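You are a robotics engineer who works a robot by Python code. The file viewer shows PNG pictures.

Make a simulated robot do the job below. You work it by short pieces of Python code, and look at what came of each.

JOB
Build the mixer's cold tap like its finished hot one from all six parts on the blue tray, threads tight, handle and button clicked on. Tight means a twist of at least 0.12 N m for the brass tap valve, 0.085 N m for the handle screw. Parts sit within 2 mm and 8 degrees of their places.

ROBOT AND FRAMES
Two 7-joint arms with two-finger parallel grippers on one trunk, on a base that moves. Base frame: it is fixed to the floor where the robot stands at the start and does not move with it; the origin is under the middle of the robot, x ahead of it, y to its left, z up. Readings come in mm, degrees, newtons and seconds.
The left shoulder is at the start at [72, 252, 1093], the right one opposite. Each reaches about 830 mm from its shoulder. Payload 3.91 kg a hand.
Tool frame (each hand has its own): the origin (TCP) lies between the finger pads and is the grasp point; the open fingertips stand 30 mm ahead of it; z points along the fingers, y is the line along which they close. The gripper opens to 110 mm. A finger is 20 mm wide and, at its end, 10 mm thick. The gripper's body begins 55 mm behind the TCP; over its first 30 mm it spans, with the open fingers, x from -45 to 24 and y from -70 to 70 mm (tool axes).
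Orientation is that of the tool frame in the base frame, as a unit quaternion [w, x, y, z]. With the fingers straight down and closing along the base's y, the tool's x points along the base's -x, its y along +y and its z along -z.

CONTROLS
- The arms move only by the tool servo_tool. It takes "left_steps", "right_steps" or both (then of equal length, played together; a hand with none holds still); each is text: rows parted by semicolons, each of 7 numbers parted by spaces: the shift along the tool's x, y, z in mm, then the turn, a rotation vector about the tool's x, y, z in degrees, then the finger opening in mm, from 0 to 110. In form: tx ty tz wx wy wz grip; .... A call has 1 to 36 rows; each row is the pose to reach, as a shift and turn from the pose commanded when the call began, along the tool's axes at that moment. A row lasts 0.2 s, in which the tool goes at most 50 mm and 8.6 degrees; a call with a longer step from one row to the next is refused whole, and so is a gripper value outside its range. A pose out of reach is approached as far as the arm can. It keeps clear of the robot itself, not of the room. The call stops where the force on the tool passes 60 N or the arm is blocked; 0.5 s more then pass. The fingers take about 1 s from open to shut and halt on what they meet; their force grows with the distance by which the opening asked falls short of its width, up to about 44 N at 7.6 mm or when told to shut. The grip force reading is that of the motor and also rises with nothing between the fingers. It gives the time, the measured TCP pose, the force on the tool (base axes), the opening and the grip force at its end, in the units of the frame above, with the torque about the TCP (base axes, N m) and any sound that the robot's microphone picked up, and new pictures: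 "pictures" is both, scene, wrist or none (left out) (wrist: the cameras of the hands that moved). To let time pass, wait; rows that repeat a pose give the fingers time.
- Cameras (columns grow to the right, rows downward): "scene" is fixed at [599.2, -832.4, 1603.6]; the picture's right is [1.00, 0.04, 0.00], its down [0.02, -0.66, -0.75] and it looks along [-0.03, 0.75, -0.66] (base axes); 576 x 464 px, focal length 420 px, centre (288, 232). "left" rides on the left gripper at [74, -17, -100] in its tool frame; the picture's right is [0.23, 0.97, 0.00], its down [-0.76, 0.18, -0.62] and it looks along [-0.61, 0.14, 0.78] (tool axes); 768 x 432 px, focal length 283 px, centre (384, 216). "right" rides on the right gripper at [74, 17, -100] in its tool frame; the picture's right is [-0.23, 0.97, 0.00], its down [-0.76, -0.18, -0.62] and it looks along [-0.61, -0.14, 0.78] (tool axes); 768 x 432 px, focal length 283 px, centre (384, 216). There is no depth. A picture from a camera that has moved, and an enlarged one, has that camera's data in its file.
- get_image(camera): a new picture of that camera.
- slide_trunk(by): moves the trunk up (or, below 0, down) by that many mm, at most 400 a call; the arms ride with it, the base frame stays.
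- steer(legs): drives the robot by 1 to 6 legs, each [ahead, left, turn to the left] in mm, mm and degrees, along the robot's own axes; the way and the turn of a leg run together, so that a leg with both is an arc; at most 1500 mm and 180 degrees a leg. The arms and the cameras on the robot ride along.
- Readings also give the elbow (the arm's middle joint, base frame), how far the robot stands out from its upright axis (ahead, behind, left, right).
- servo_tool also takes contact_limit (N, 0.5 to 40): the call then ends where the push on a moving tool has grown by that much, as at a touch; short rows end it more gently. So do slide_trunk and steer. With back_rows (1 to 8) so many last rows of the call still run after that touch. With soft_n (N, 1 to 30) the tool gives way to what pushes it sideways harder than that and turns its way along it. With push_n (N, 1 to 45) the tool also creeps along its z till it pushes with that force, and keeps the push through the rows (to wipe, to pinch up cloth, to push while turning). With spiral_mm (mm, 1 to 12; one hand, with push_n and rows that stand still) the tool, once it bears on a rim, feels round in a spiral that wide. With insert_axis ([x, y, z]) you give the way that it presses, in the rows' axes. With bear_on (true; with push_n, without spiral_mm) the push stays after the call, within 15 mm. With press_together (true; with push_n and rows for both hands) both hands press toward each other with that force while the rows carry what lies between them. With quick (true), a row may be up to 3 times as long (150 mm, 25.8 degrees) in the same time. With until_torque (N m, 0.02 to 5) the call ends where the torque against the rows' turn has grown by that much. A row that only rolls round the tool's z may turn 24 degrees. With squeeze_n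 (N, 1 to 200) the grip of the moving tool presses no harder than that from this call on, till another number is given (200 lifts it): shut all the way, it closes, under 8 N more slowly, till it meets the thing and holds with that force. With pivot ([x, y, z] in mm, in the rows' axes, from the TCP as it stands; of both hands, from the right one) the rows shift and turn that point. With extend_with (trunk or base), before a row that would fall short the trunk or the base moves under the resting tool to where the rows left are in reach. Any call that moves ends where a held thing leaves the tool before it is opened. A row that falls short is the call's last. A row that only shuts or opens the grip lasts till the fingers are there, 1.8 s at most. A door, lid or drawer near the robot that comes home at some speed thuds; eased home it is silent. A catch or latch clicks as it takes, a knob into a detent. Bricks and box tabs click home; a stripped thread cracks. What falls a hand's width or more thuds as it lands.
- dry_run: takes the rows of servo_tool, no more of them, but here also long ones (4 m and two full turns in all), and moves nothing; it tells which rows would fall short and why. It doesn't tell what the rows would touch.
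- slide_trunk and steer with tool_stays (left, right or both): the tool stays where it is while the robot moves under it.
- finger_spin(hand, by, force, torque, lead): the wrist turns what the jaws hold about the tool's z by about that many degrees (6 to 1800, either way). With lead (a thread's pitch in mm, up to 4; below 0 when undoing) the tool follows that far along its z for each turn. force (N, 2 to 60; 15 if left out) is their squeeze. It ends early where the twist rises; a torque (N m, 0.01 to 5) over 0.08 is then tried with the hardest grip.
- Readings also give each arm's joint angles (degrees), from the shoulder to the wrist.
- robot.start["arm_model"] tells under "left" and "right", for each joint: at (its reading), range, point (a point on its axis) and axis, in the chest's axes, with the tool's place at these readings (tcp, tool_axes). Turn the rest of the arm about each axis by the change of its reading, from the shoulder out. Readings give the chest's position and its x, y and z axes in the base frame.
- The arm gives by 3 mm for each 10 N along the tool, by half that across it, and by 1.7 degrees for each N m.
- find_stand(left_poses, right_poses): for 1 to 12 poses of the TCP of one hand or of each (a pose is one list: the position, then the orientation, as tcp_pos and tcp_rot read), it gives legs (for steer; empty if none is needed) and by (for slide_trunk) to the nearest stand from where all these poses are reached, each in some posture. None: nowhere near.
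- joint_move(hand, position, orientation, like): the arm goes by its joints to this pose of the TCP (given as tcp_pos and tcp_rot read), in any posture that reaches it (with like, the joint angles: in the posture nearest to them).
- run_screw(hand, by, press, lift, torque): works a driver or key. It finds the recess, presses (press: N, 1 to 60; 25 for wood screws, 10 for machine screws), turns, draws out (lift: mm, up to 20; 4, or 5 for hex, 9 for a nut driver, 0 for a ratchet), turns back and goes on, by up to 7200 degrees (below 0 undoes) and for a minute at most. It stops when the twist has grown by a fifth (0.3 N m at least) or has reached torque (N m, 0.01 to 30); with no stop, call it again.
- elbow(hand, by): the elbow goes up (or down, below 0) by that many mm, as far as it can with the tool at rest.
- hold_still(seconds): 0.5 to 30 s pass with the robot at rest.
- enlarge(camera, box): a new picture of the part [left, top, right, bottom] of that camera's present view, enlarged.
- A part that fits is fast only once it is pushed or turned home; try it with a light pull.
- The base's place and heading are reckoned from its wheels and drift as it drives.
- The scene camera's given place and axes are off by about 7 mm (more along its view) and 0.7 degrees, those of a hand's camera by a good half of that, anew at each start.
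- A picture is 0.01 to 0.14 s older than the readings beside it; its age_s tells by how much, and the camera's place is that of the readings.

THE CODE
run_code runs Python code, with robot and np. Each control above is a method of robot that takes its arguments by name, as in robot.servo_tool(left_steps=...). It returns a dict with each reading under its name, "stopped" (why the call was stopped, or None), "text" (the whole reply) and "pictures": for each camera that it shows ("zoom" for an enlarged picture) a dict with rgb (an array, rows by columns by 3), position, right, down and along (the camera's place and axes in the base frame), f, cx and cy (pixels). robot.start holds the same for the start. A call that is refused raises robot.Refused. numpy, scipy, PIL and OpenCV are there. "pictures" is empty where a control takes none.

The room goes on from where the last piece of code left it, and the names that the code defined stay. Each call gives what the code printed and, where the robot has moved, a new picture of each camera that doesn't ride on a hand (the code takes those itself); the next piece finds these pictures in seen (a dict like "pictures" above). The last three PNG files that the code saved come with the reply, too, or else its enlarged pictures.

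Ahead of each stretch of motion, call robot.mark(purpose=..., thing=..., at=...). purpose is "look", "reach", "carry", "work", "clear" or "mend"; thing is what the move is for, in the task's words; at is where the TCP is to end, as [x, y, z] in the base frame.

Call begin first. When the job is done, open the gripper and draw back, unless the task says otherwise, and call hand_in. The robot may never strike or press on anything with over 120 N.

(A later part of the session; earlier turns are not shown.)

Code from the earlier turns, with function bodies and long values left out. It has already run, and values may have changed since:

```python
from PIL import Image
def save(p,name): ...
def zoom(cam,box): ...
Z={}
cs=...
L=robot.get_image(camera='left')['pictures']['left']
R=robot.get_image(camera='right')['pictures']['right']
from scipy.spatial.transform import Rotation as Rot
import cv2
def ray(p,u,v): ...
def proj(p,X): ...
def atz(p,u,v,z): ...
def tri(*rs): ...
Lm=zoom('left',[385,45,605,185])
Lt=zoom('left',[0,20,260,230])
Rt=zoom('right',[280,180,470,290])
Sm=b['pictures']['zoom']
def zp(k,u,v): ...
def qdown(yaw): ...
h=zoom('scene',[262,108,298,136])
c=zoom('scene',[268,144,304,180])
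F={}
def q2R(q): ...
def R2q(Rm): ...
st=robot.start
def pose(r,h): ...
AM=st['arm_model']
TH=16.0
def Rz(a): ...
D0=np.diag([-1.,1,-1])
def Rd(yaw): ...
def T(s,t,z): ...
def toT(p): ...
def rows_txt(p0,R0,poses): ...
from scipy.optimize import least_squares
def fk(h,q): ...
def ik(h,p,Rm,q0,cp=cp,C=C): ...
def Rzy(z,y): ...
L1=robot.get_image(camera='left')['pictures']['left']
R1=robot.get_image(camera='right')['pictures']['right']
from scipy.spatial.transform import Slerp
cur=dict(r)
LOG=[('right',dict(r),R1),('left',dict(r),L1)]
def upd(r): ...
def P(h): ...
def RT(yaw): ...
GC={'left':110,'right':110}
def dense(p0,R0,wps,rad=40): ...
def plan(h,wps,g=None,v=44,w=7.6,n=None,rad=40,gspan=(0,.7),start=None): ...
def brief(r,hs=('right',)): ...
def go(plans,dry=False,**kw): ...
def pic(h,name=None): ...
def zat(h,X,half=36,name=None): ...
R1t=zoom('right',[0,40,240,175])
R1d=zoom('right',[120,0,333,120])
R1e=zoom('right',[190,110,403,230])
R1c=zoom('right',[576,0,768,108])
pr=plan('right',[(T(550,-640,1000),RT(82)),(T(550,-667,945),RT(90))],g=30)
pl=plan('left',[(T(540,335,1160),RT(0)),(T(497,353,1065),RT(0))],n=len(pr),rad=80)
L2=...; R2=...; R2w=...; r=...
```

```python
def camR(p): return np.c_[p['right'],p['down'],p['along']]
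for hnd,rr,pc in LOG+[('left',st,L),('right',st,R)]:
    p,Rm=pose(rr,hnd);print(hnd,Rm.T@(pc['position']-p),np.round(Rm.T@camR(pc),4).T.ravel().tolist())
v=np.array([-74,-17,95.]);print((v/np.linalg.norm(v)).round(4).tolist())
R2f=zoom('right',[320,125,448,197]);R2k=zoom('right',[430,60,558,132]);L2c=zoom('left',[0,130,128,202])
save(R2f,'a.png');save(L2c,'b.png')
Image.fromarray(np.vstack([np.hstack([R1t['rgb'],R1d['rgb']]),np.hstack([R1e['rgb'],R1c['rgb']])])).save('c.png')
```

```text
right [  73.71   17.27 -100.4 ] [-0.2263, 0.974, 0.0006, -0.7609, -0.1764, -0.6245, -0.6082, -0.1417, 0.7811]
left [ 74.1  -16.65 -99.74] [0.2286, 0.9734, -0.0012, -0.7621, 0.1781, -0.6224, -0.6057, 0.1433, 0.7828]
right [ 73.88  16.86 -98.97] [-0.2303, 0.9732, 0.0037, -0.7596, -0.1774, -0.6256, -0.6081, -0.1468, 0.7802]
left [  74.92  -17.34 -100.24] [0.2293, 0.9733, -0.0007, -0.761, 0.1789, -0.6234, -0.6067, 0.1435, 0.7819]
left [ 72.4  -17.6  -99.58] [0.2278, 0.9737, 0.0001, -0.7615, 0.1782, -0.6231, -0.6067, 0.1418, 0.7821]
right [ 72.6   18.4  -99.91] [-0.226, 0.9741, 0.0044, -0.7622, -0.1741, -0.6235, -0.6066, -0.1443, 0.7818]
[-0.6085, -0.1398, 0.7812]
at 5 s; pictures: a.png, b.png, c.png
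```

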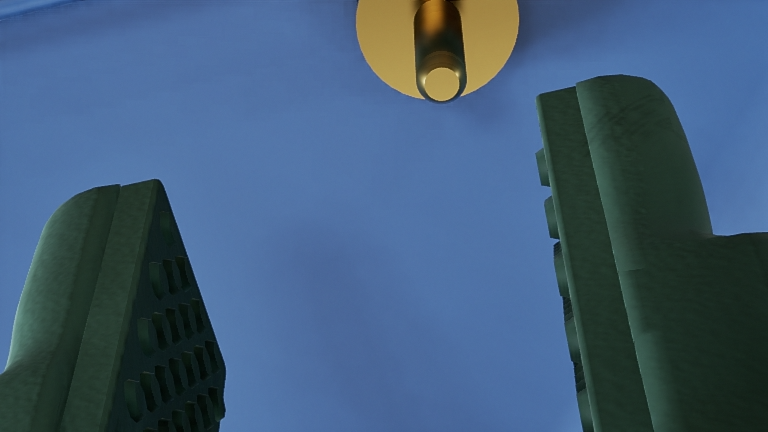

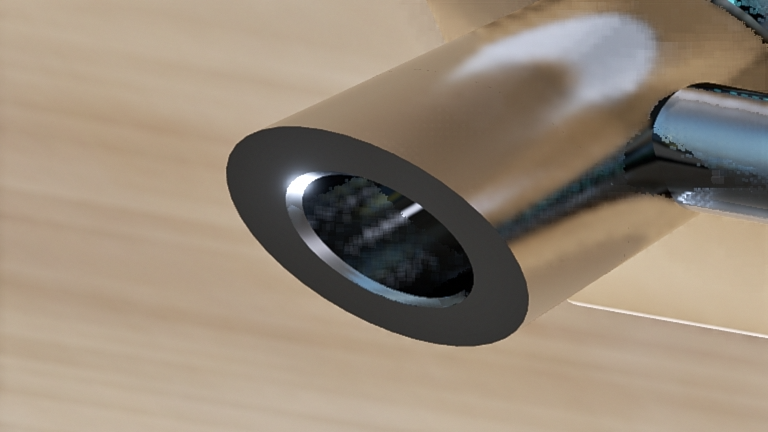

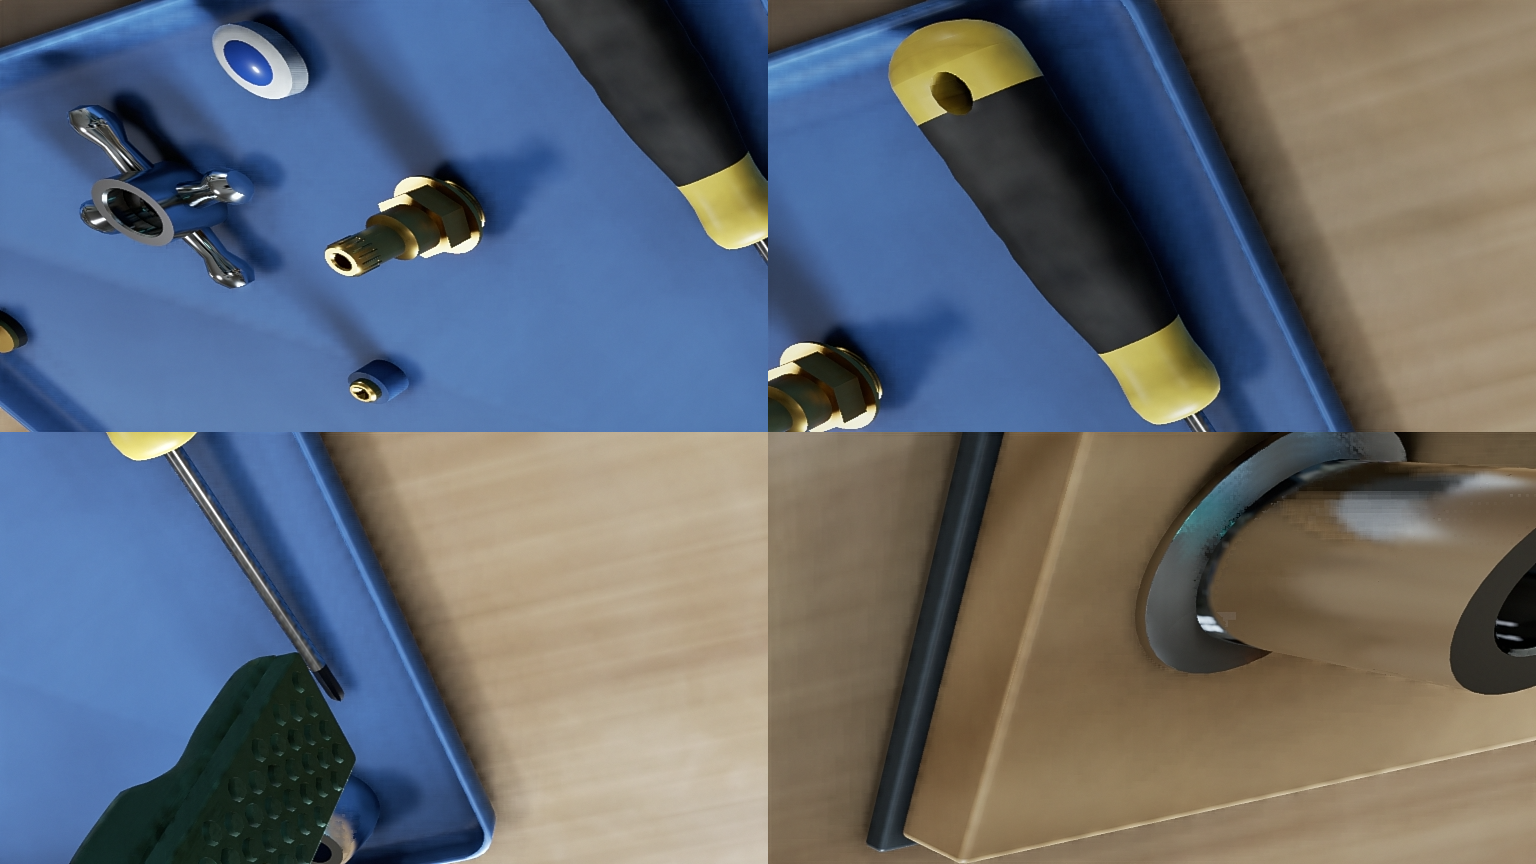

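```python
def mount(h):
    s=1 if h=='left' else -1
    a=np.array([-0.607,s*0.143,0.7817]);a/=np.linalg.norm(a);rr=np.array([s*0.143,0.607,0]);rr/=np.linalg.norm(rr)
    return np.array([73.8,-s*17.2,-99.8]),np.c_[rr,np.cross(a,rr),a]
def tcp_of(h,p):
    m,Mr=mount(h);Rm=Rot.from_matrix(camR(p)@Mr.T).as_matrix();return p['position']-Rm@m,Rm
CAL={'left':np.zeros(6),'right':np.zeros(6)}
def toolcam(h,p,c=None):
    c=CAL[h] if c is None else c;m,Mr=mount(h);M=Rot.from_rotvec(c[3:6],degrees=True).as_matrix()@Mr
    return dict(position=m+c[:3],right=M[:,0],down=M[:,1],along=M[:,2],f=p['f'],cx=p['cx'],cy=p['cy'],rgb=p['rgb'])
def tabcam(h,p,c=None):
    t=toolcam(h,p,c);o,Rm=tcp_of(h,p);Rm=Rz(-TH)@Rm;o=toT(o)
    t['position']=o+Rm@t['position']
    for k in('right','down','along'): t[k]=Rm@t[k]
    return t
FO={'right':[(F['R1'],110,1,-1,447,20),(F['R1'],110,-1,-1,504,123),(F['R2'],110,1,1,247,47),(F['R2'],110,-1,1,247,176),(R2f,29.9,1,-1,160,178),(R2f,29.9,-1,-1,227,369),(R2f,29.9,1,1,536,94)],
'left':[(F['L1'],110,1,-1,523,38),(F['L1'],110,-1,-1,522,161),(F['L2'],110,1,1,277,27),(F['L2'],110,-1,1,220,128)]}
def fres(h,c,g):
    o=[]
    for p,w,sx,sy,u,v in FO[h]:
        o+=list((proj(toolcam(h,p,c),[sx*g[0],sy*(w/2+g[1]),g[2]])-[u,v])/1.5)
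    return o
def f(x):
    return np.r_[fres('right',x[:6],x[12:]),fres('left',x[6:12],x[12:]),x[:3]/3,x[3:6]/.35,x[6:9]/3,x[9:12]/.35,(x[12:]-[10,.5,30])/[.7,1,.5]]
s=least_squares(f,np.r_[np.zeros(12),10,0,30]);print(s.x,s.fun[:22]);print(np.sqrt(np.diag(np.linalg.inv(s.jac.T@s.jac))))
CAL['right']=s.x[:6];CAL['left']=s.x[6:12]
print('tcp',toT(tcp_of('right',R2)[0]),toT(tcp_of('left',L2)[0]))
cw=tabcam('right',R2w)
for z in (855,858,861): print(atz(cw,407.5,182.5,z), np.linalg.norm(atz(cw,326,182.5,z)-atz(cw,489,182.5,z)))
for z in (868,871,874,877): print(atz(cw,411,246,z))
c1=tabcam('right',R1t)
for z in (855,858,861): print([atz(c1,*uv,z) for uv in[(0,318),(19,340),(5,352)]])
print(tri(ray(tabcam('right',R1c),194,431),ray(tabcam('left',L2c),567,300),))
print(tri(ray(tabcam('right',R1c),194,431),ray(tabcam('left',L1),267,7),))
```

```text
[-5.47 -0.87  0.38 -0.26 -0.21 -0.09 -3.07 -4.49  1.27  0.2  -0.06  0.18
  9.77  0.89 29.95] [ 0.97  0.01  0.22 -0.43  0.78  0.42 -0.13 -0.65 -0.27 -0.57 -0.38  0.91
 -0.41  0.1   0.2  -0.19 -0.23  0.22 -0.06  0.42 -0.06 -0.45]
[0.76 0.63 0.74 0.22 0.32 0.13 0.77 0.92 0.75 0.29 0.32 0.18 0.07 0.11
 0.49]
tcp [ 552.56 -667.27  945.67] [ 496.04  352.32 1065.93]
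[ 546.64 -661.37  855.  ] 18.74534157285898
[ 546.47 -662.53  858.  ] 18.4498294247819
[ 546.31 -663.7   861.  ] 18.15431727670469
[ 547.02 -659.33  868.  ]
[ 546.83 -660.62  871.  ]
[ 546.65 -661.9   874.  ]
[ 546.46 -663.19  877.  ]
[array([ 545.75, -677.66,  855.  ]), array([ 554.8 , -680.01,  855.  ]), array([ 557.66, -690.92,  855.  ])]
[array([ 545.42, -673.23,  858.  ]), array([ 554.39, -675.56,  858.  ]), array([ 557.23, -686.37,  858.  ])]
[array([ 545.09, -668.8 ,  861.  ]), array([ 553.98, -671.1 ,  861.  ]), array([ 556.79, -681.82,  861.  ])]
(array([659.15,  55.5 , 896.33]), [0.04, 0.04])
(array([661.48,  57.33, 893.63]), [1.0, 1.0])
at 5 s; pictures: none, as the robot has not moved
```

```python
S2=zoom('scene',[340,385,410,441]);save(S2,'a.png')
L2b=zoom('left',[20,30,148,102]);L2d=zoom('left',[240,160,368,232])
R2p=zoom('right',[190,230,318,302])
Image.fromarray(np.vstack([np.hstack([L2b['rgb'],L2d['rgb']]),np.hstack([R2p['rgb'],R2k['rgb']])])).save('c.png')
```

```text
at 5 s; pictures: a.png, c.png
```

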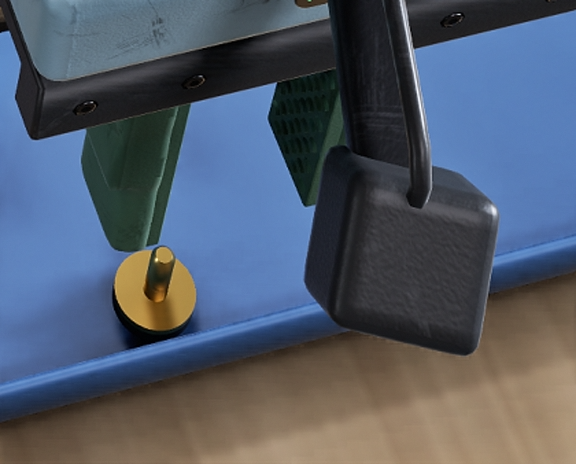

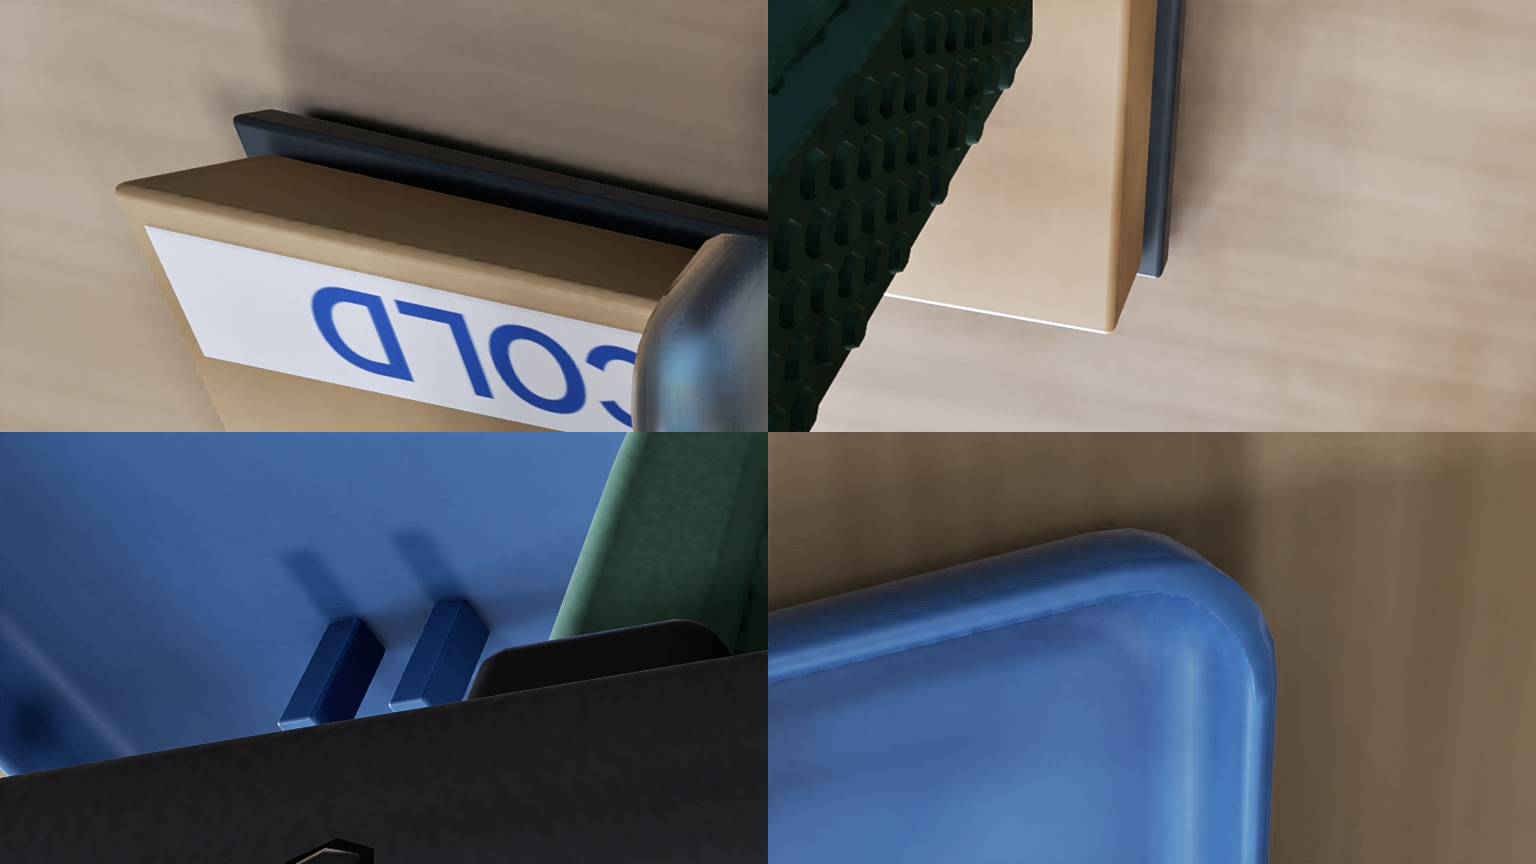

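```python
Sh,Sc=h,c
OBS=[]
def ob(n,cam,p,u,v,sig=1.5,pre=False): OBS.append((n,cam,p,u,v,sig,pre))
def obz(n,k,u,v,sig=3):
    i=list(cs).index(k);ob(n,'scene',Z[k],(u-432*(i%3))*576/432,(v-348*(i//3))*464/348,sig)
ob('cold','scene',Sc,293,106.5,2);ob('cold','left',Lm,198,293,1,True);ob('cold','left',L2c,377.5,236,2)
ob('hot','scene',Sh,228,94,3);ob('hot','left',Lm,593,347,1.5,True)
ob('c1','scene',Sm,229,393);ob('c1','left',Lm,78,103,1.5,True);ob('c1','left',L2b,116,188,3)
ob('c2','scene',Sm,415,367);ob('c2','left',Lm,86,358,1.5,True);ob('c2','right',R1c,194,431,3);ob('c2','left',L1,267,7,1)
ob('c4','scene',Sm,328,198);ob('c4','left',L2d,344,333,3);ob('c4','left',L1,446,53,1)
ob('lA','scene',Sm,232,389);ob('lA','left',Lm,87,116,1,True);ob('lA','left',L2b,144,226)
ob('lB','scene',Sm,261,385);ob('lB','left',Lm,88,160,1,True);ob('lB','left',L2b,204,356)
obz('valve','valve',224,98);ob('valve','left',Lt,25,182,1.5,True);ob('valve','right',R1t,342,260)
obz('screw','screw',221,505);ob('screw','left',Lt,42,237,1.5,True);ob('screw','right',R1t,362,392)
obz('button','button',645,161);ob('button','right',Rt,248,258,1.5,True);ob('button','right',R1t,248,63)
obz('handle','handle',1083,144);ob('handle','right',R1t,133,212)
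obz('tip','tip',1202,840);ob('tip','left',Lt,345,316,1.5,True);ob('tip','right',R1e,342,268,2)
obz('hole','driver',494,846,4);ob('hole','left',Lt,143,70,2,True);ob('hole','right',Rt,525,176,2,True);ob('hole','right',R1d,184,93,3)
obz('shroud','shroud',229,821);ob('shroud','left',Lt,328,382,1.5,True)
obz('wd','washer',1087,523);ob('wd','right',R2w,407.5,182.5,2);obz('ws','washer',1096,486);ob('ws','right',R2w,411,246,2)
for n,a_,b_ in[('p1',(615,521),(424,272)),('p2',(640,516),(390,273)),('p3',(688,504),(315,290)),('p4',(712,499),(279,291))]:
    obz(n,'posts',*a_);ob(n,'right',R2p,*b_,2.5)
SF=[(S2,R2,[9.8,-15.8,30],305,206),(S2,R2,[9.8,15.8,30],158,244)]
CAL['scene']=np.zeros(6)
def scam(p,c=None):
    c=CAL['scene'] if c is None else c;M=Rot.from_rotvec(c[3:6],degrees=True).as_matrix()@Rz(-TH)@camR(p)
    return dict(position=toT(p['position'])+c[:3],right=M[:,0],down=M[:,1],along=M[:,2],f=p['f'],cx=p['cx'],cy=p['cy'],rgb=p['rgb'])
def cam(n,p,c=None): return scam(p,c) if n=='scene' else tabcam(n,p,c)
def BA():
    global PT,ODO,FG
    names=sorted({o[0] for o in OBS})
    X0=[tri(*[ray(cam(o[1],o[2]),o[3],o[4]) for o in OBS if o[0]==n])[0] for n in names]
    def f(x):
        cc={'right':x[:6],'left':x[6:12],'scene':x[15:21]};od=x[21:24];X=dict(zip(names,x[24:].reshape(-1,3)));o=[];cache={}
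        for n,cn,p,u,v,sg,pre in OBS:
            if id(p) not in cache: cache[id(p)]=cam(cn,p,cc[cn])
            Y=X[n]
            if pre: Y=Rz(od[2])@(Y-[200,0,0])+[200+od[0],od[1],0]
            o+=list((proj(cache[id(p)],Y)-[u,v])/sg)
        for sp,rp,pt,u,v in SF:
            a,Rm=tcp_of('right',rp);o+=list((proj(scam(sp,cc['scene']),toT(a+Rm@pt))-[u,v])/3)
        return np.r_[o,fres('right',x[:6],x[12:15]),fres('left',x[6:12],x[12:15]),x[:3]/3,x[3:6]/.35,x[6:9]/3,x[9:12]/.35,(x[12:15]-[10,.5,30])/[.7,1,.5],x[15:18]/12,x[18:21]/.8,od/[8,8,.7]]
    s=least_squares(f,np.r_[CAL['right'],CAL['left'],9.8,.9,30,CAL['scene'],0,0,0,np.ravel(X0)],x_scale='jac',loss='soft_l1',f_scale=2)
    x=s.x;sd=np.sqrt(np.diag(np.linalg.inv(s.jac.T@s.jac)))
    CAL['right']=x[:6];CAL['left']=x[6:12];CAL['scene']=x[15:21];ODO=x[21:24];FG=x[12:15];PT=dict(zip(names,x[24:].reshape(-1,3)))
    print(CAL,FG,ODO,'sd',sd[:12],'rms',np.sqrt(np.mean(s.fun**2)))
    for i,n in enumerate(names): print(n,PT[n],sd[24+3*i:27+3*i])
    print([(o[0],o[1],s.fun[2*i:2*i+2]) for i,o in enumerate(OBS) if np.abs(s.fun[2*i:2*i+2]).max()>1.8],s.fun[2*len(OBS):2*len(OBS)+2*len(SF)])
BA()
```

```text
{'left': array([-3.76, -4.4 ,  1.09,  0.27,  0.22,  0.11]), 'right': array([-6.01, -0.87,  0.34, -0.26,  0.01, -0.07]), 'scene': array([-4.46, -0.35, -0.71,  0.26, -0.34,  0.34])} [ 9.75  0.87 30.08] [ 2.94  0.62 -0.34] sd [0.44 0.44 0.63 0.16 0.14 0.07 0.47 0.38 0.63 0.12 0.18 0.09] rms 0.47405571175366434
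button [ 493.23 -484.39  874.21] [0.62 0.78 1.09]
c1 [539.    54.46 894.87] [0.69 0.9  1.01]
c2 [659.78  56.5  894.76] [0.84 0.94 1.17]
c4 [657.38 276.26 895.51] [0.98 0.69 1.3 ]
cold [597.91 100.15 960.22] [0.57 0.71 0.83]
handle [ 522.02 -550.48  885.18] [0.61 0.78 1.2 ]
hole [ 490.62 -360.17  895.11] [0.62 0.84 1.08]
hot [ 596.77  230.24 1023.27] [0.96 1.29 1.51]
lA [543.01  57.69 896.59] [0.61 0.82 0.91]
lB [561.01  57.8  896.69] [0.63 0.82 0.91]
p1 [ 682.96 -572.    885.55] [1.46 1.63 2.04]
p2 [ 689.94 -570.81  883.4 ] [1.51 1.64 2.06]
p3 [ 701.35 -571.12  884.64] [1.57 1.61 2.01]
p4 [ 708.15 -570.51  883.15] [1.63 1.62 2.03]
screw [ 597.82 -537.6   878.04] [0.59 0.76 1.19]
shroud [ 729.38 -374.07  895.57] [0.8  1.03 1.41]
tip [ 680.56 -347.81  869.25] [0.7  0.83 1.19]
valve [ 546.86 -461.25  918.33] [0.52 0.78 1.06]
wd [ 545.83 -667.17  869.37] [0.35 1.19 3.14]
ws [ 545.96 -666.8   884.99] [0.32 1.21 2.9 ]
[] [-0.6   0.5  -0.26 -0.12]
at 5 s; pictures: none, as the robot has not moved
```

```python
_pc={}
def P(h):
    key=(h,cur['time'])
    if key not in _pc: _pc[key]=tcp_of(h,robot.get_image(camera=h)['pictures'][h])
    return _pc[key]
def where(h):
    p,Rm=P(h);print(h,'cam-derived',toT(p),Rot.from_matrix(Rz(-TH)@Rm@D0).as_euler('xyz',degrees=True))
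def mark(pu,th,at): robot.mark(purpose=pu,thing=th,at=[round(float(x),1) for x in at])
def zt(n,X,half=36,name=None):
    p=robot.get_image(camera=n)['pictures'][n];u,v=proj(cam(n,p),X);H,W=p['rgb'].shape[:2];hw=round(half*W/H)
    u=round(float(np.clip(u,hw,W-hw)));v=round(float(np.clip(v,half,H-half)))
    z=zoom(n,[u-hw,v-half,u+hw,v+half])
    if name: save(z,name)
    return z
mark('reach','washer',T(545.9,-666.8,907))
r=go({'right':plan('right',[(T(545.9,-666.8,907),RT(90))],g=15,v=20)});where('right')
R3=zt('right',[546,-667,878],36,'z.png')
```

```text
right stz [ 542.77 -664.86  905.8 ] rpy [-0.14  0.18 90.01] F [-0.7, -0.3, 0.1] M [-0.01, -0.03, 0.0] w 14.9 gf 0.2 q [115.9, 98.7, -85.8, 85.1, 90.6, -89.8, -103.4]
time: 6.7 | right joints allow a turn about the tool's z of: [270.0, -60.0]
right cam-derived [ 543.23 -665.07  905.75] [-0.04  0.28 90.15]
at 7 s; pictures: scene, z.png
```

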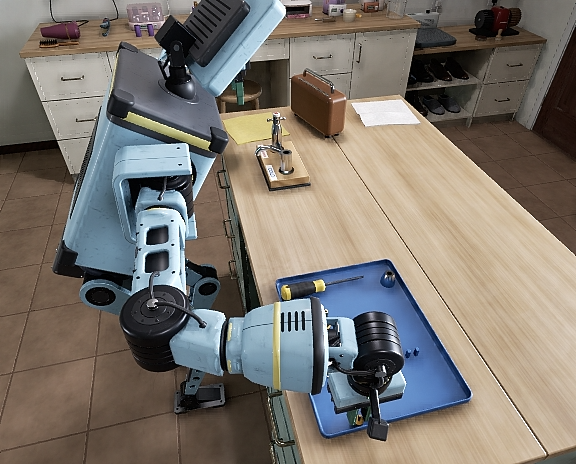

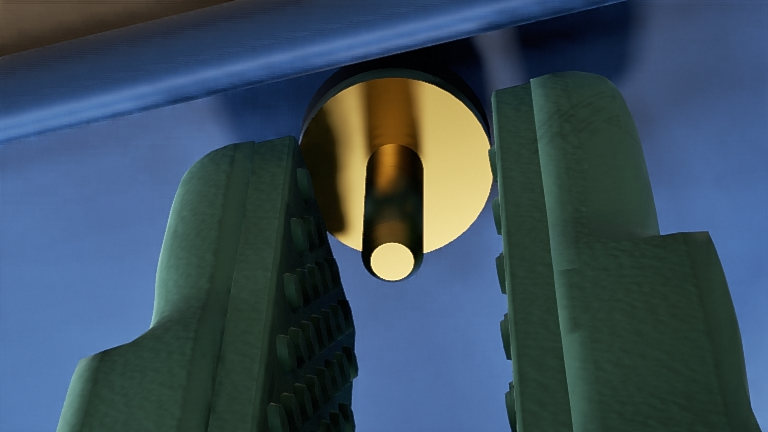

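```python
tc=toolcam('right',R3)
for z in (35,37,39): print('disc',atz(tc,396.5,166.5,z),np.linalg.norm(atz(tc,300,166.5,z)-atz(tc,493,166.5,z)))
for z in (19,21,23): print('stem',atz(tc,392,261.5,z))
print(proj(tc,[9.75,-7.5-.87,30]),proj(tc,[9.75,7.5+.87,30]),proj(tc,[-9.75,-7.5-.87,30]))
print(tri(ray(tabcam('right',R3),392,261.5),ray(scam(Z['washer']),(1096-864)*4/3,(486-348)*4/3),ray(tabcam('right',R2w),411,246)))
a0,Ra=pose(LOG[0][1],'right');b0,Rb=tcp_of('right',R1)
pe=b0+Rb@Ra.T@(T(550,-667,945)-a0);Re=Rb@Ra.T@RT(90);print(toT(pe))
a0,Ra=tcp_of('right',R2);pe2=pe+Re@Ra.T@(T(545.9,-666.8,907)-a0);Re2=Re@Ra.T@RT(90);print(toT(pe2),Rot.from_matrix(Rz(-TH)@Re2@D0).as_euler('xyz',degrees=True))
for i in range(2): print(toT(tcp_of('right',pic('right'))[0]),toT(tcp_of('left',pic('left'))[0]))
print(cur['robot x, y, heading'],cur['chest position'],LOG[2][1]['robot x, y, heading'],LOG[2][1]['chest position'])
```

```text
disc [ 2.57 -1.5  35.  ] 16.746448288678383
disc [ 1.6  -1.77 37.  ] 16.99553228438093
disc [ 0.63 -2.03 39.  ] 17.244616280083473
stem [ 2.38 -1.72 19.  ]
stem [ 1.28 -2.02 21.  ]
stem [ 0.18 -2.33 23.  ]
[293.96 134.47] [492.61  90.55] [354.45 330.66]
(array([ 545.54, -667.26,  886.01]), [0.48, 0.2, 0.36])
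[ 551.86 -666.99  946.05]
[ 545.11 -666.41  907.41] [ 0.14 -0.18 90.07]
[ 543.23 -665.07  905.75] [ 496.16  352.08 1066.22]
[ 543.23 -665.07  905.75] [ 496.16  352.08 1066.22]
[185.0, 71.9, 16.5] [235.9, 89.8, 1103.2] [185.0, 71.9, 16.5] [235.8, 89.8, 1103.2]
at 7 s; pictures: none, as the robot has not moved
```

```python
def rel(h,rows,**kw):
    r=upd(robot.servo_tool(**{h+'_steps':'; '.join(' '.join('%.3f'%x for x in w) for w in rows)},**kw));GC[h]=rows[-1][6];brief(r,(h,));where(h);return r
r=rel('right',[[1.0,-1.3,-.7,0,0,0,15],[1.4,-1.8,-1,0,0,0,12],[1.4,-1.8,-1,0,0,0,0]],squeeze_n=12)
R4=zt('right',[546,-667,878],36,'z.png')
```

```text
right stz [ 546.03 -667.26  909.1 ] rpy [-0.02 -0.16 90.1 ] F [0.6, -0.8, 1.1] M [0.0, 0.03, -0.03] w 4.1 gf 14.0 q [115.9, 98.1, -85.3, 84.0, 90.7, -90.4, -103.9]
time: 8.4 | right joints allow a turn about the tool's z of: [270.0, -60.0]
right cam-derived [ 546.71 -666.72  907.87] [-0.18 -0.09 90.19]
at 8 s; pictures: scene, z.png
```

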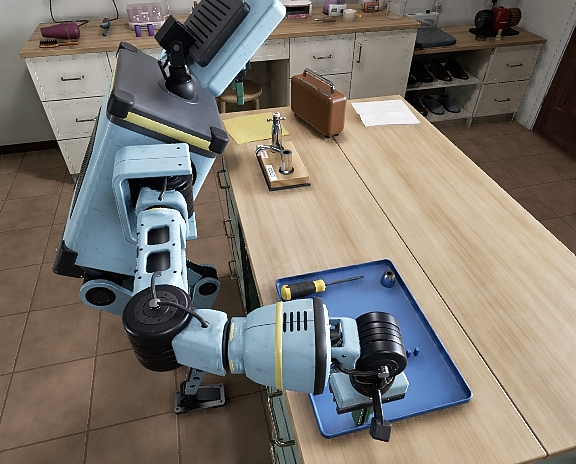

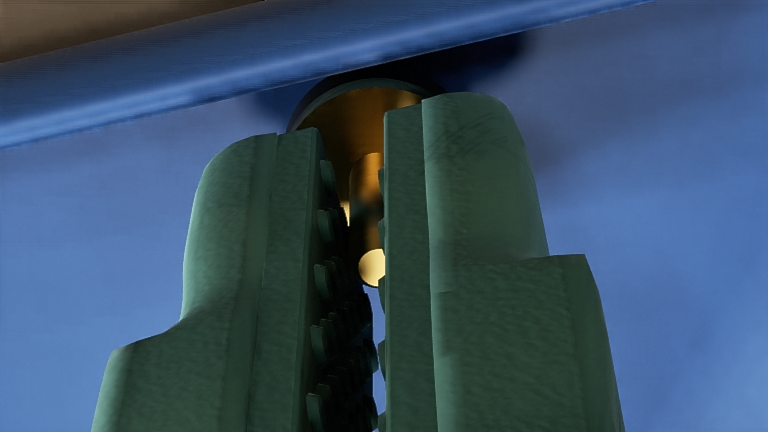

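```python
Pm=P
def Pmeas(h):
    a,Ra=Pm(h);b,Rb=pose(cur,h);return (a+b)/2,Rot.from_matrix([Ra,Rb]).mean().as_matrix()
CMD={'right':(pe2+Re2@np.array([1.4,-1.8,-1]),Re2),'left':Pmeas('left')}
def P(h): return CMD[h]
def sync(h,k=1.):
    a,Ra=CMD[h];b,Rb=Pmeas(h);CMD[h]=(a+k*(b-a),Rot.from_matrix([Ra,Rb]).mean([1-k+1e-9,k]).as_matrix())
def eul(Rm): return Rot.from_matrix(Rz(-TH)@Rm@D0).as_euler('xyz',degrees=True)
def where(h):
    p,Rm=Pm(h);a,Ra=CMD[h];print(h,'cam',toT(p),eul(Rm),'cmd',toT(a),eul(Ra))
def go(plans,dry=False,hold=0,**kw):
    plans={h:pl+[pl[-1]]*hold for h,pl in plans.items()}
    a={h+'_steps':rows_txt(*P(h),pl) for h,pl in plans.items()}
    if dry:
        d=robot.dry_run(**a);print('dry:',d['text']);return 'every row is in reach' in d['text'] and 'short' not in d['text']
    r=upd(robot.servo_tool(**a,**kw))
    for h,pl in plans.items():
        GC[h]=pl[-1][2];CMD[h]=(np.array(pl[-1][0]),pl[-1][1])
        if r['stopped'] or 'push_n' in kw or 'soft_n' in kw: sync(h)
    brief(r,tuple(plans))
    for h in plans: where(h)
    return r
def relp(h,rows):
    p,Rm=P(h);return [(p+Rm@np.array(w[:3],float),Rm@Rot.from_rotvec(w[3:6],degrees=True).as_matrix(),w[6]) for w in rows]
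def rel(h,rows,**kw): return go({h:relp(h,rows)},**kw)
sync('right',.6)
pr=plan('right',[(T(546.5,-667,1000),RT(90)),(T(590,-50,1050),RT(65)),(T(597.9,100.2,1050),RT(60)),(T(597.9,100.2,1020),RT(60))],rad=50)
print(len(pr))
if go({'right':pr},dry=True):
    mark('carry','washer',T(597.9,100.2,992))
    r=go({'right':pr},hold=3)
    R5=zt('right',[598,100,965],45,'a.png');L5=zt('left',[598,100,972],54,'b.png')
```

```text
23
dry: every row is in reach
right stz [ 600.76  100.81 1020.5 ] rpy [ 0.16  0.02 59.94] F [0.8, 0.1, 0.1] M [0.01, 0.01, 0.0] w 4.1 gf 14.2 q [134.8, 1.2, -84.8, 93.4, 105.2, -94.2, 33.7]
time: 13.7 | right joints allow a turn about the tool's z of: [150.0, -200.0]
right cam [ 600.64  100.53 1020.1 ] [ 0.31  0.08 60.1 ] cmd [ 597.9  100.2 1020. ] [ 0.  0. 60.]
at 14 s; pictures: scene, a.png, b.png
```

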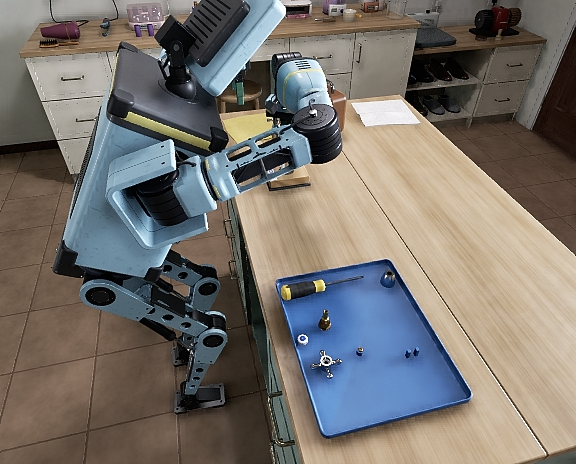

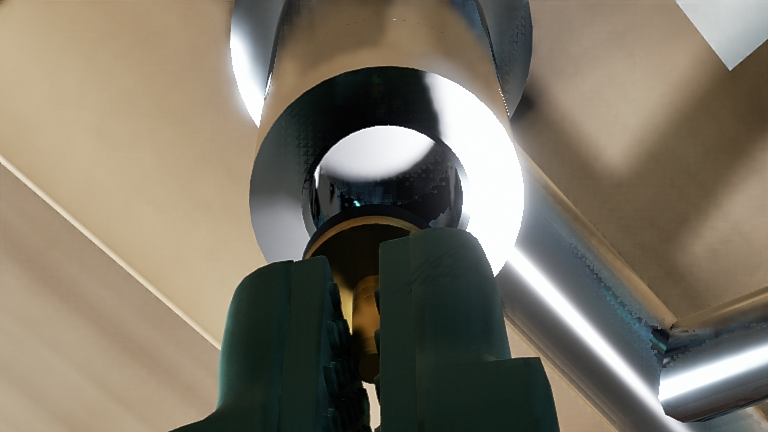

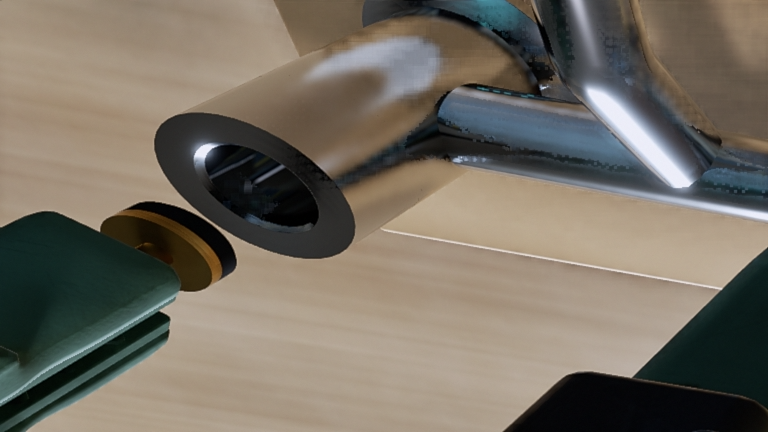

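```python
def circ(c,r,n=90,ax=None):
    a=np.linspace(0,2*np.pi,n);X=np.c_[r*np.cos(a),r*np.sin(a),0*a]
    if ax is not None: X=X@ax.T
    return np.array(c)+X
from scipy.ndimage import map_coordinates,gaussian_filter
def snap(cm,pts,c,r,rng=3):
    cu=proj(cm,circ(c,r,720));im=gaussian_filter(cm['rgb'].astype(float),(.8,.8,0));out=[]
    for p in pts:
        i=np.argmin(np.linalg.norm(cu[:-1]-p,axis=1));t=cu[i+1]-cu[i];t/=np.linalg.norm(t);nn=np.array([t[1],-t[0]])
        s=np.arange(-rng,rng+.01,.25);q=np.array(p)+s[:,None]*nn
        v=np.stack([map_coordinates(im[...,k],[q[:,1]-.5,q[:,0]-.5],order=1) for k in range(3)],1)
        g=np.linalg.norm(v[4:]-v[:-4],axis=1);out.append(q[2+np.argmax(g)])
    return out
def fitc(views,c0,r0,z=None,r=None,sn=True):
    x=np.r_[c0,r0].astype(float)
    def f(x,views):
        o=[np.linalg.norm(atz(cm,u,v,x[2])[:2]-x[:2])-x[3] for cm,pts in views for u,v in pts]
        return np.r_[o,[10*(x[2]-z)] if z is not None else [],[10*(x[3]-r)] if r else []]
    s=least_squares(f,x,args=(views,))
    if sn: s=least_squares(f,s.x,args=([(cm,snap(cm,p,s.x[:3],s.x[3])) for cm,p in views],),loss='soft_l1',f_scale=.1)
    print('circle',s.x,'rms %.2f'%np.sqrt(np.mean(s.fun**2)));return s.x
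def draw(cm,curves,name=None):
    im=cm['rgb'].copy()
    for k,X in enumerate(curves):
        for u,v in proj(cm,np.array(X)).reshape(-1,2): 
            if abs(u)<3000 and abs(v)<3000: cv2.circle(im,(int(u),int(v)),1,[(255,0,0),(0,255,0),(255,0,255),(0,255,255)][k%4],-1)
    if name: Image.fromarray(im).save(name)
    return im
cr,cl=cam('right',R5),cam('left',L5)
rimR=[(249,200),(254,160),(280,112),(330,77),(390,66),(450,81),(500,124),(523,190),(518,235),(262,255)]
rimL=[(154,140),(165,119),(195,112),(250,121),(300,148),(340,188),(355,228),(340,253),(305,258),(250,245),(200,213),(168,178)]
rim=fitc([(cr,rimR),(cl,rimL)],[598,100,960],17)
fitc([(cr,rimR)],[598,100,960],17,r=17);fitc([(cl,rimL)],[598,100,960],17,r=17)
wb=fitc([(cr,[(305,248),(325,220),(345,209),(372,205),(400,211),(420,224)]),(cl,[(145,202),(175,206),(205,220),(228,241),(236,260),(232,272)])],[600,100,975],8.5)
p,Rm=Pm('right');print('washer bottom in tool',Rm.T@(T(*wb[:3])-p))
```

```text
circle [598.47 100.76 960.44  16.96] rms 0.11
circle [598.61 101.   959.26  17.  ] rms 0.02
circle [598.9  100.36 960.05  17.  ] rms 0.07
circle [600.51 100.43 977.04   8.44] rms 0.19
washer bottom in tool [ 0.09 -0.17 43.06]
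at 14 s; pictures: none, as the robot has not moved
```

```python
KP={}
def kreset(h): KP[h]=np.diag([1.,1,1,.002,.002,.002])**2;KP[h+'p']=CMD[h][0].copy()
def skew(v): return np.array([[0,-v[2],v[1]],[v[2],0,-v[0]],[-v[1],v[0],0]])
def kupd(h,sp=.7):
    a,Ra=CMD[h];b,Rb=Pmeas(h);A=np.eye(6);A[:3,3:]=-skew(a-KP[h+'p']);Pk=A@KP[h]@A.T+np.diag([.3,.3,.3,.0002,.0002,.0002])**2
    y=np.r_[b-a,Rot.from_matrix(Rb@Ra.T).as_rotvec()];K=Pk@np.linalg.inv(Pk+np.diag([sp]*3+[.003]*3)**2);d=K@y
    KP[h]=(np.eye(6)-K)@Pk;CMD[h]=(a+d[:3],Rot.from_rotvec(d[3:]).as_matrix()@Ra);KP[h+'p']=CMD[h][0].copy();print('cmd est',toT(CMD[h][0]),eul(CMD[h][1]))
kreset('right');kreset('left');KP['rightp']=T(546,-667,908);kupd('right',.4)
CX,CY,CZ=598.5,100.8,960.
r=go({'right':plan('right',[(T(CX,CY,1010),RT(60)),(T(CX,CY,991.8),RT(60))],v=4,rad=3)},hold=2,contact_limit=4)
R6=zt('right',[598,100,965],45,'a.png');L6=zt('left',[598,100,968],45,'b.png')
```

```text
cmd est [ 600.55  100.59 1020.29] [ 0.09  0.02 59.89]
right stz [ 596.88   98.18 1003.7 ] rpy [ 0.25 -0.05 59.94] F [0.7, 0.2, 0.0] M [0.0, -0.02, 0.0] w 4.1 gf 14.1 q [134.1, 1.7, -86.7, 95.4, 104.3, -92.1, 34.7]
time: 15.8 | right joints allow a turn about the tool's z of: [150.0, -200.0] | stopped in row 8 (right hand): the force on the tool changed by as much as was asked; the commanded pose now lies on the row's line, as far along as the tool got
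right cam [ 597.22   99.2  1002.85] [ 0.28 -0.03 60.11] cmd [ 597.05   98.69 1003.28] [ 0.27 -0.04 60.03]
at 16 s; pictures: scene, a.png, b.png
```

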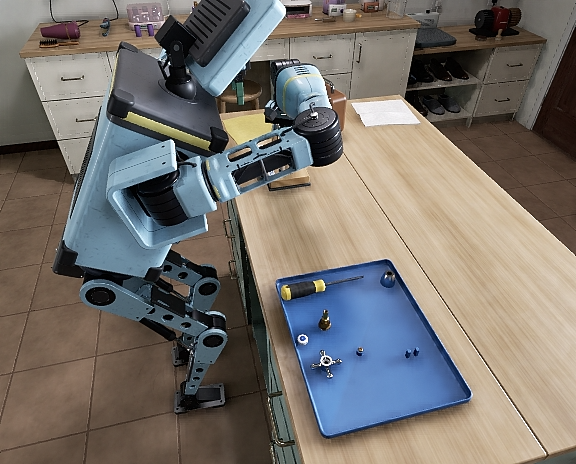

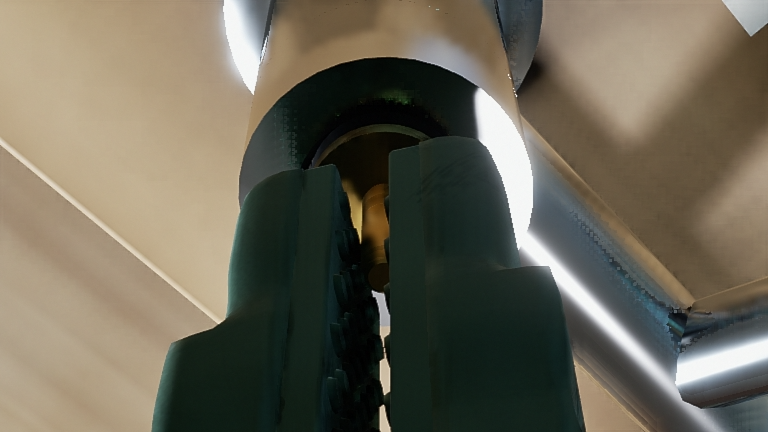

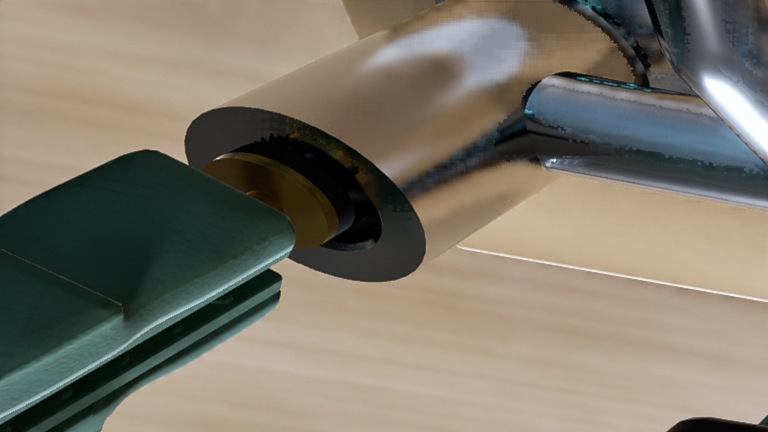

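```python
tc=toolcam('right',R6)
rp=[(240,190),(250,140),(280,99),(330,67),(390,57),(450,71),(500,110),(528,160),(533,210)]
x=fitc([(tc,rp)],[0,0,43],17,r=17)
fitc([(cam('right',R6),rp)],[598,100,960],17,r=17)
fitc([(tc,[(316,163),(335,140),(355,129),(385,124),(410,129),(428,138)])],[0,0,39],8.5,r=8.5,z=39.5)
print(r['text'])
```

```text
circle [-2.39 -0.33 43.92 17.  ] rms 0.02
circle [598.52 101.22 958.97  17.  ] rms 0.02
circle [ 0.38 -0.16 39.5   8.5 ] rms 0.11
time: 15.8
left_tcp_pos: [381.1, 475.7, 1065.8]
left_tcp_rot: [0.001, -0.141, 0.99, 0.0]
left_contact_force: [-0.6, 0.2, 0.1]
left_ft_torque: [0.02, -0.04, 0.03]
left_width: 109.8
left_grip_force: 0.1
left_joint angles: [150.6, 79.5, -84.4, 136.9, -59.2, 109.1, -116.9]
left_elbow: [165.4, 666.5, 1143.2]
right_tcp_pos: [546.7, 258.9, 1003.7]
right_tcp_rot: [-0.001, -0.615, 0.788, 0.002]
right_contact_force: [0.7, 0.2, 0.0]
right_ft_torque: [0.0, -0.02, 0.0]
right_width: 4.1
right_grip_force: 14.1
right_joint angles: [134.1, 1.7, -86.7, 95.4, 104.3, -92.1, 34.7]
right_elbow: [625.7, -35.9, 1173.8]
right joints allow a turn about the tool's z of: [150.0, -200.0]
trunk travel left (down, up): [-357.0, 157.0]
robot x, y, heading: [185.0, 71.9, 16.5]
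stands out: [473.0, 305.0, 641.0, 311.0]
chest position: [235.9, 89.7, 1103.4]
chest axes: [[0.829, 0.2418, -0.5043], [-0.28, 0.96, 0.0], [0.4841, 0.1412, 0.8635]]
stopped in row 8 (right hand): the force on the tool changed by as much as was asked; the commanded pose now lies on the row's line, as far along as the tool got
at 16 s; pictures: none, as the robot has not moved
```

```python
CMD['right']=(T(CX,CY,1003.2),RT(60))
r=rel('right',[[-1,0,-.5,0,0,0,0],[-1.8,0,-.5,0,0,0,0]],hold=3)
R7=zt('right',[598,100,965],45,'a.png');L7=zt('left',[598,100,968],45,'b.png')
def autoc(cm,c,rr,angs,rng=6,z=None,fixr=True):
    c=np.array(c,float)
    for k in (rng,3):
        pts=[proj(cm,c+[rr*np.cos(a),rr*np.sin(a),0]) for a in np.radians(angs)]
        x=fitc([(cm,snap(cm,pts,c,rr,k))],c,rr,r=rr if fixr else None,z=z);c=x[:3];rr=x[3]
    return x
x=autoc(toolcam('right',R7),[-.5,-.3,44.3],17,range(-85,86,10),rng=12)
```

```text
right stz [ 598.38  100.87 1003.4 ] rpy [ 0.16  0.02 59.94] F [-0.3, 0.2, -0.4] M [-0.01, 0.0, 0.02] w 4.1 gf 13.8 q [134.1, 1.4, -86.7, 94.8, 104.3, -92.2, 34.4]
time: 16.8 | right joints allow a turn about the tool's z of: [150.0, -200.0]
right cam [ 599.43  101.29 1002.64] [ 0.27  0.14 60.12] cmd [ 599.4   102.36 1003.7 ] [ 0.  0. 60.]
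circle [-0.5  -0.01 43.42 17.  ] rms 0.02
circle [-0.51  0.   43.45 17.  ] rms 0.03
at 17 s; pictures: scene, a.png, b.png
```

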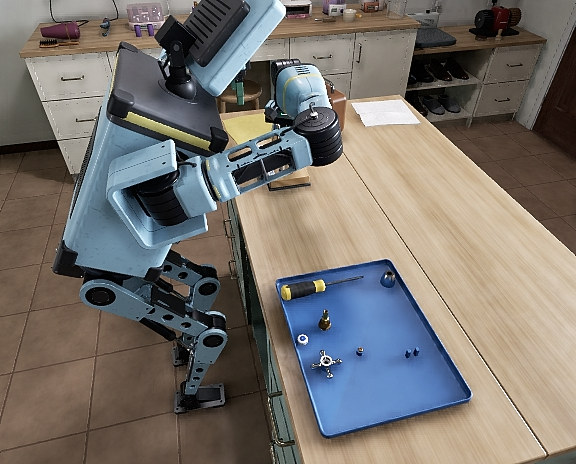

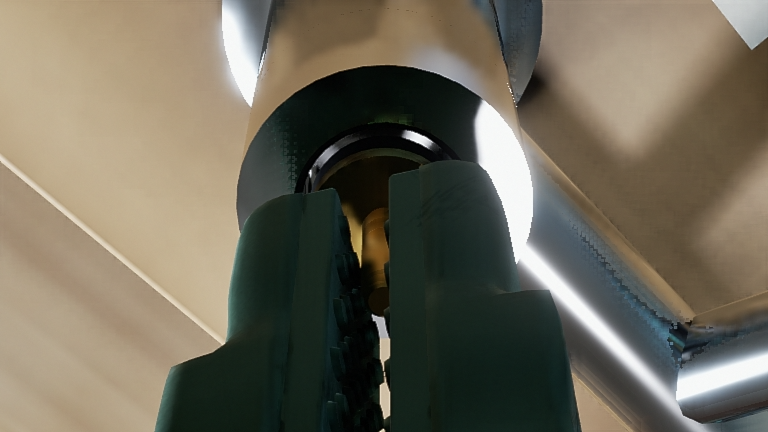

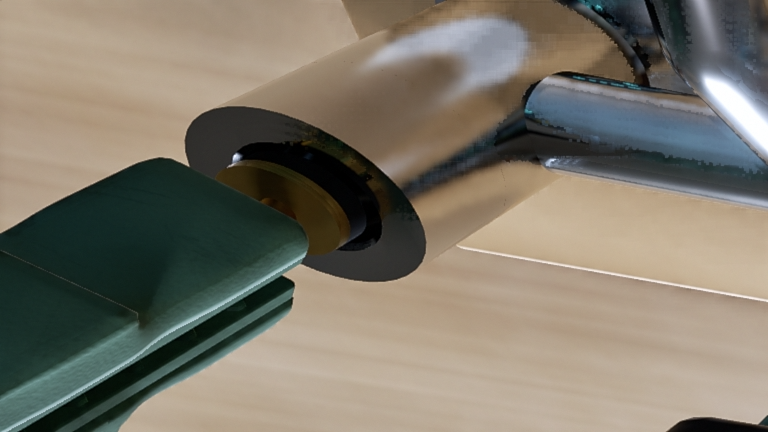

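```python
r=rel('right',[[-.4,0,z,0,0,0,0] for z in (1,2.5,4.5,6.5,8.5,10.5,12)],hold=1,contact_limit=5)
R7=zt('right',[598,100,965],45,'a.png');L7=zt('left',[598,100,968],45,'b.png')
x=autoc(toolcam('right',R7),[0,0,31.4],17,range(-45,46,5),rng=12)
```

```text
right stz [596.46 100.69 993.1 ] rpy [ 0.16  0.02 59.87] F [-0.4, 0.0, -0.4] M [0.03, 0.02, -0.01] w 4.1 gf 13.4 q [133.0, 1.5, -87.5, 95.5, 103.1, -91.3, 34.8]
time: 18.6 | right joints allow a turn about the tool's z of: [150.0, -200.0]
right cam [598.93 100.59 991.04] [ 0.31 -0.02 60.11] cmd [599.6  102.71 991.7 ] [ 0.  0. 60.]
circle [-0.81 -0.72 33.53 17.  ] rms 0.03
circle [-0.44 -0.6  32.55 17.  ] rms 0.03
at 19 s; pictures: scene, a.png, b.png
```

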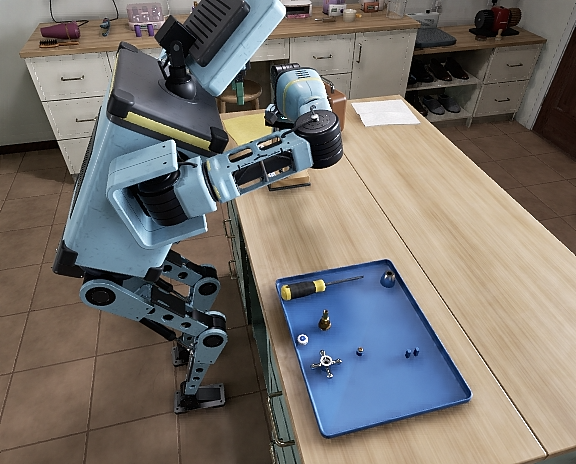

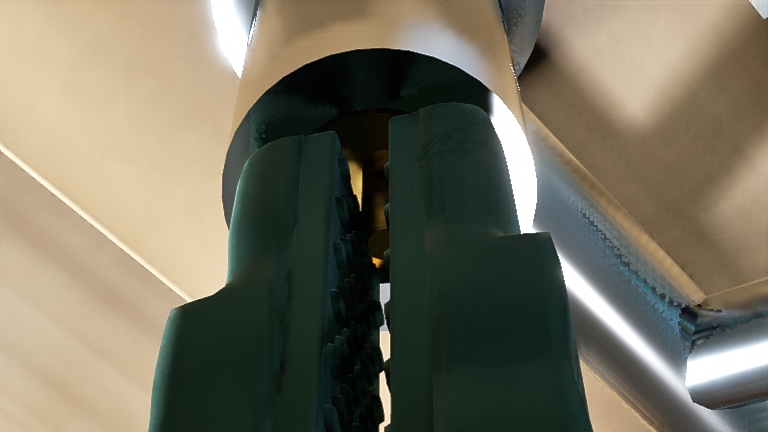

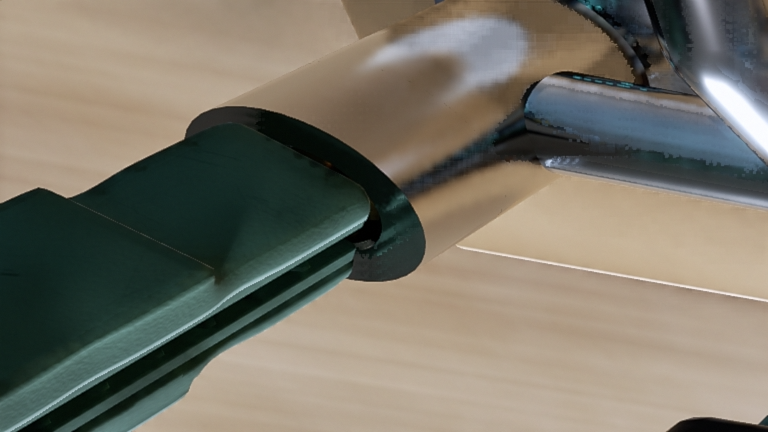

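```python
mark('clear','washer',T(CX,CY,1045))
r=rel('right',[[0,0,0,0,0,0,16],[0,0,-6,0,0,0,22],[0,0,-22,0,0,0,32],[0,0,-42,0,0,0,40],[0,0,-53,0,0,0,40]])
R8=zt('right',[598,100,960],36,'a.png')
Sv=zt('scene',[546.9,-461.2,890],16,'b.png')
```

```text
right stz [ 596.7   101.87 1045.1 ] rpy [ 0.02 -0.16 60.03] F [0.3, -0.5, 0.3] M [0.0, -0.03, -0.03] w 39.7 gf 0.0 q [137.0, 0.7, -82.8, 92.0, 107.0, -96.4, 33.6]
time: 20.3 | right joints allow a turn about the tool's z of: [150.0, -200.0]
right cam [ 599.98  102.32 1045.96] [ 0.   -0.2  60.07] cmd [ 599.6   102.71 1044.7 ] [ 0.  0. 60.]
at 20 s; pictures: scene, a.png, b.png
```

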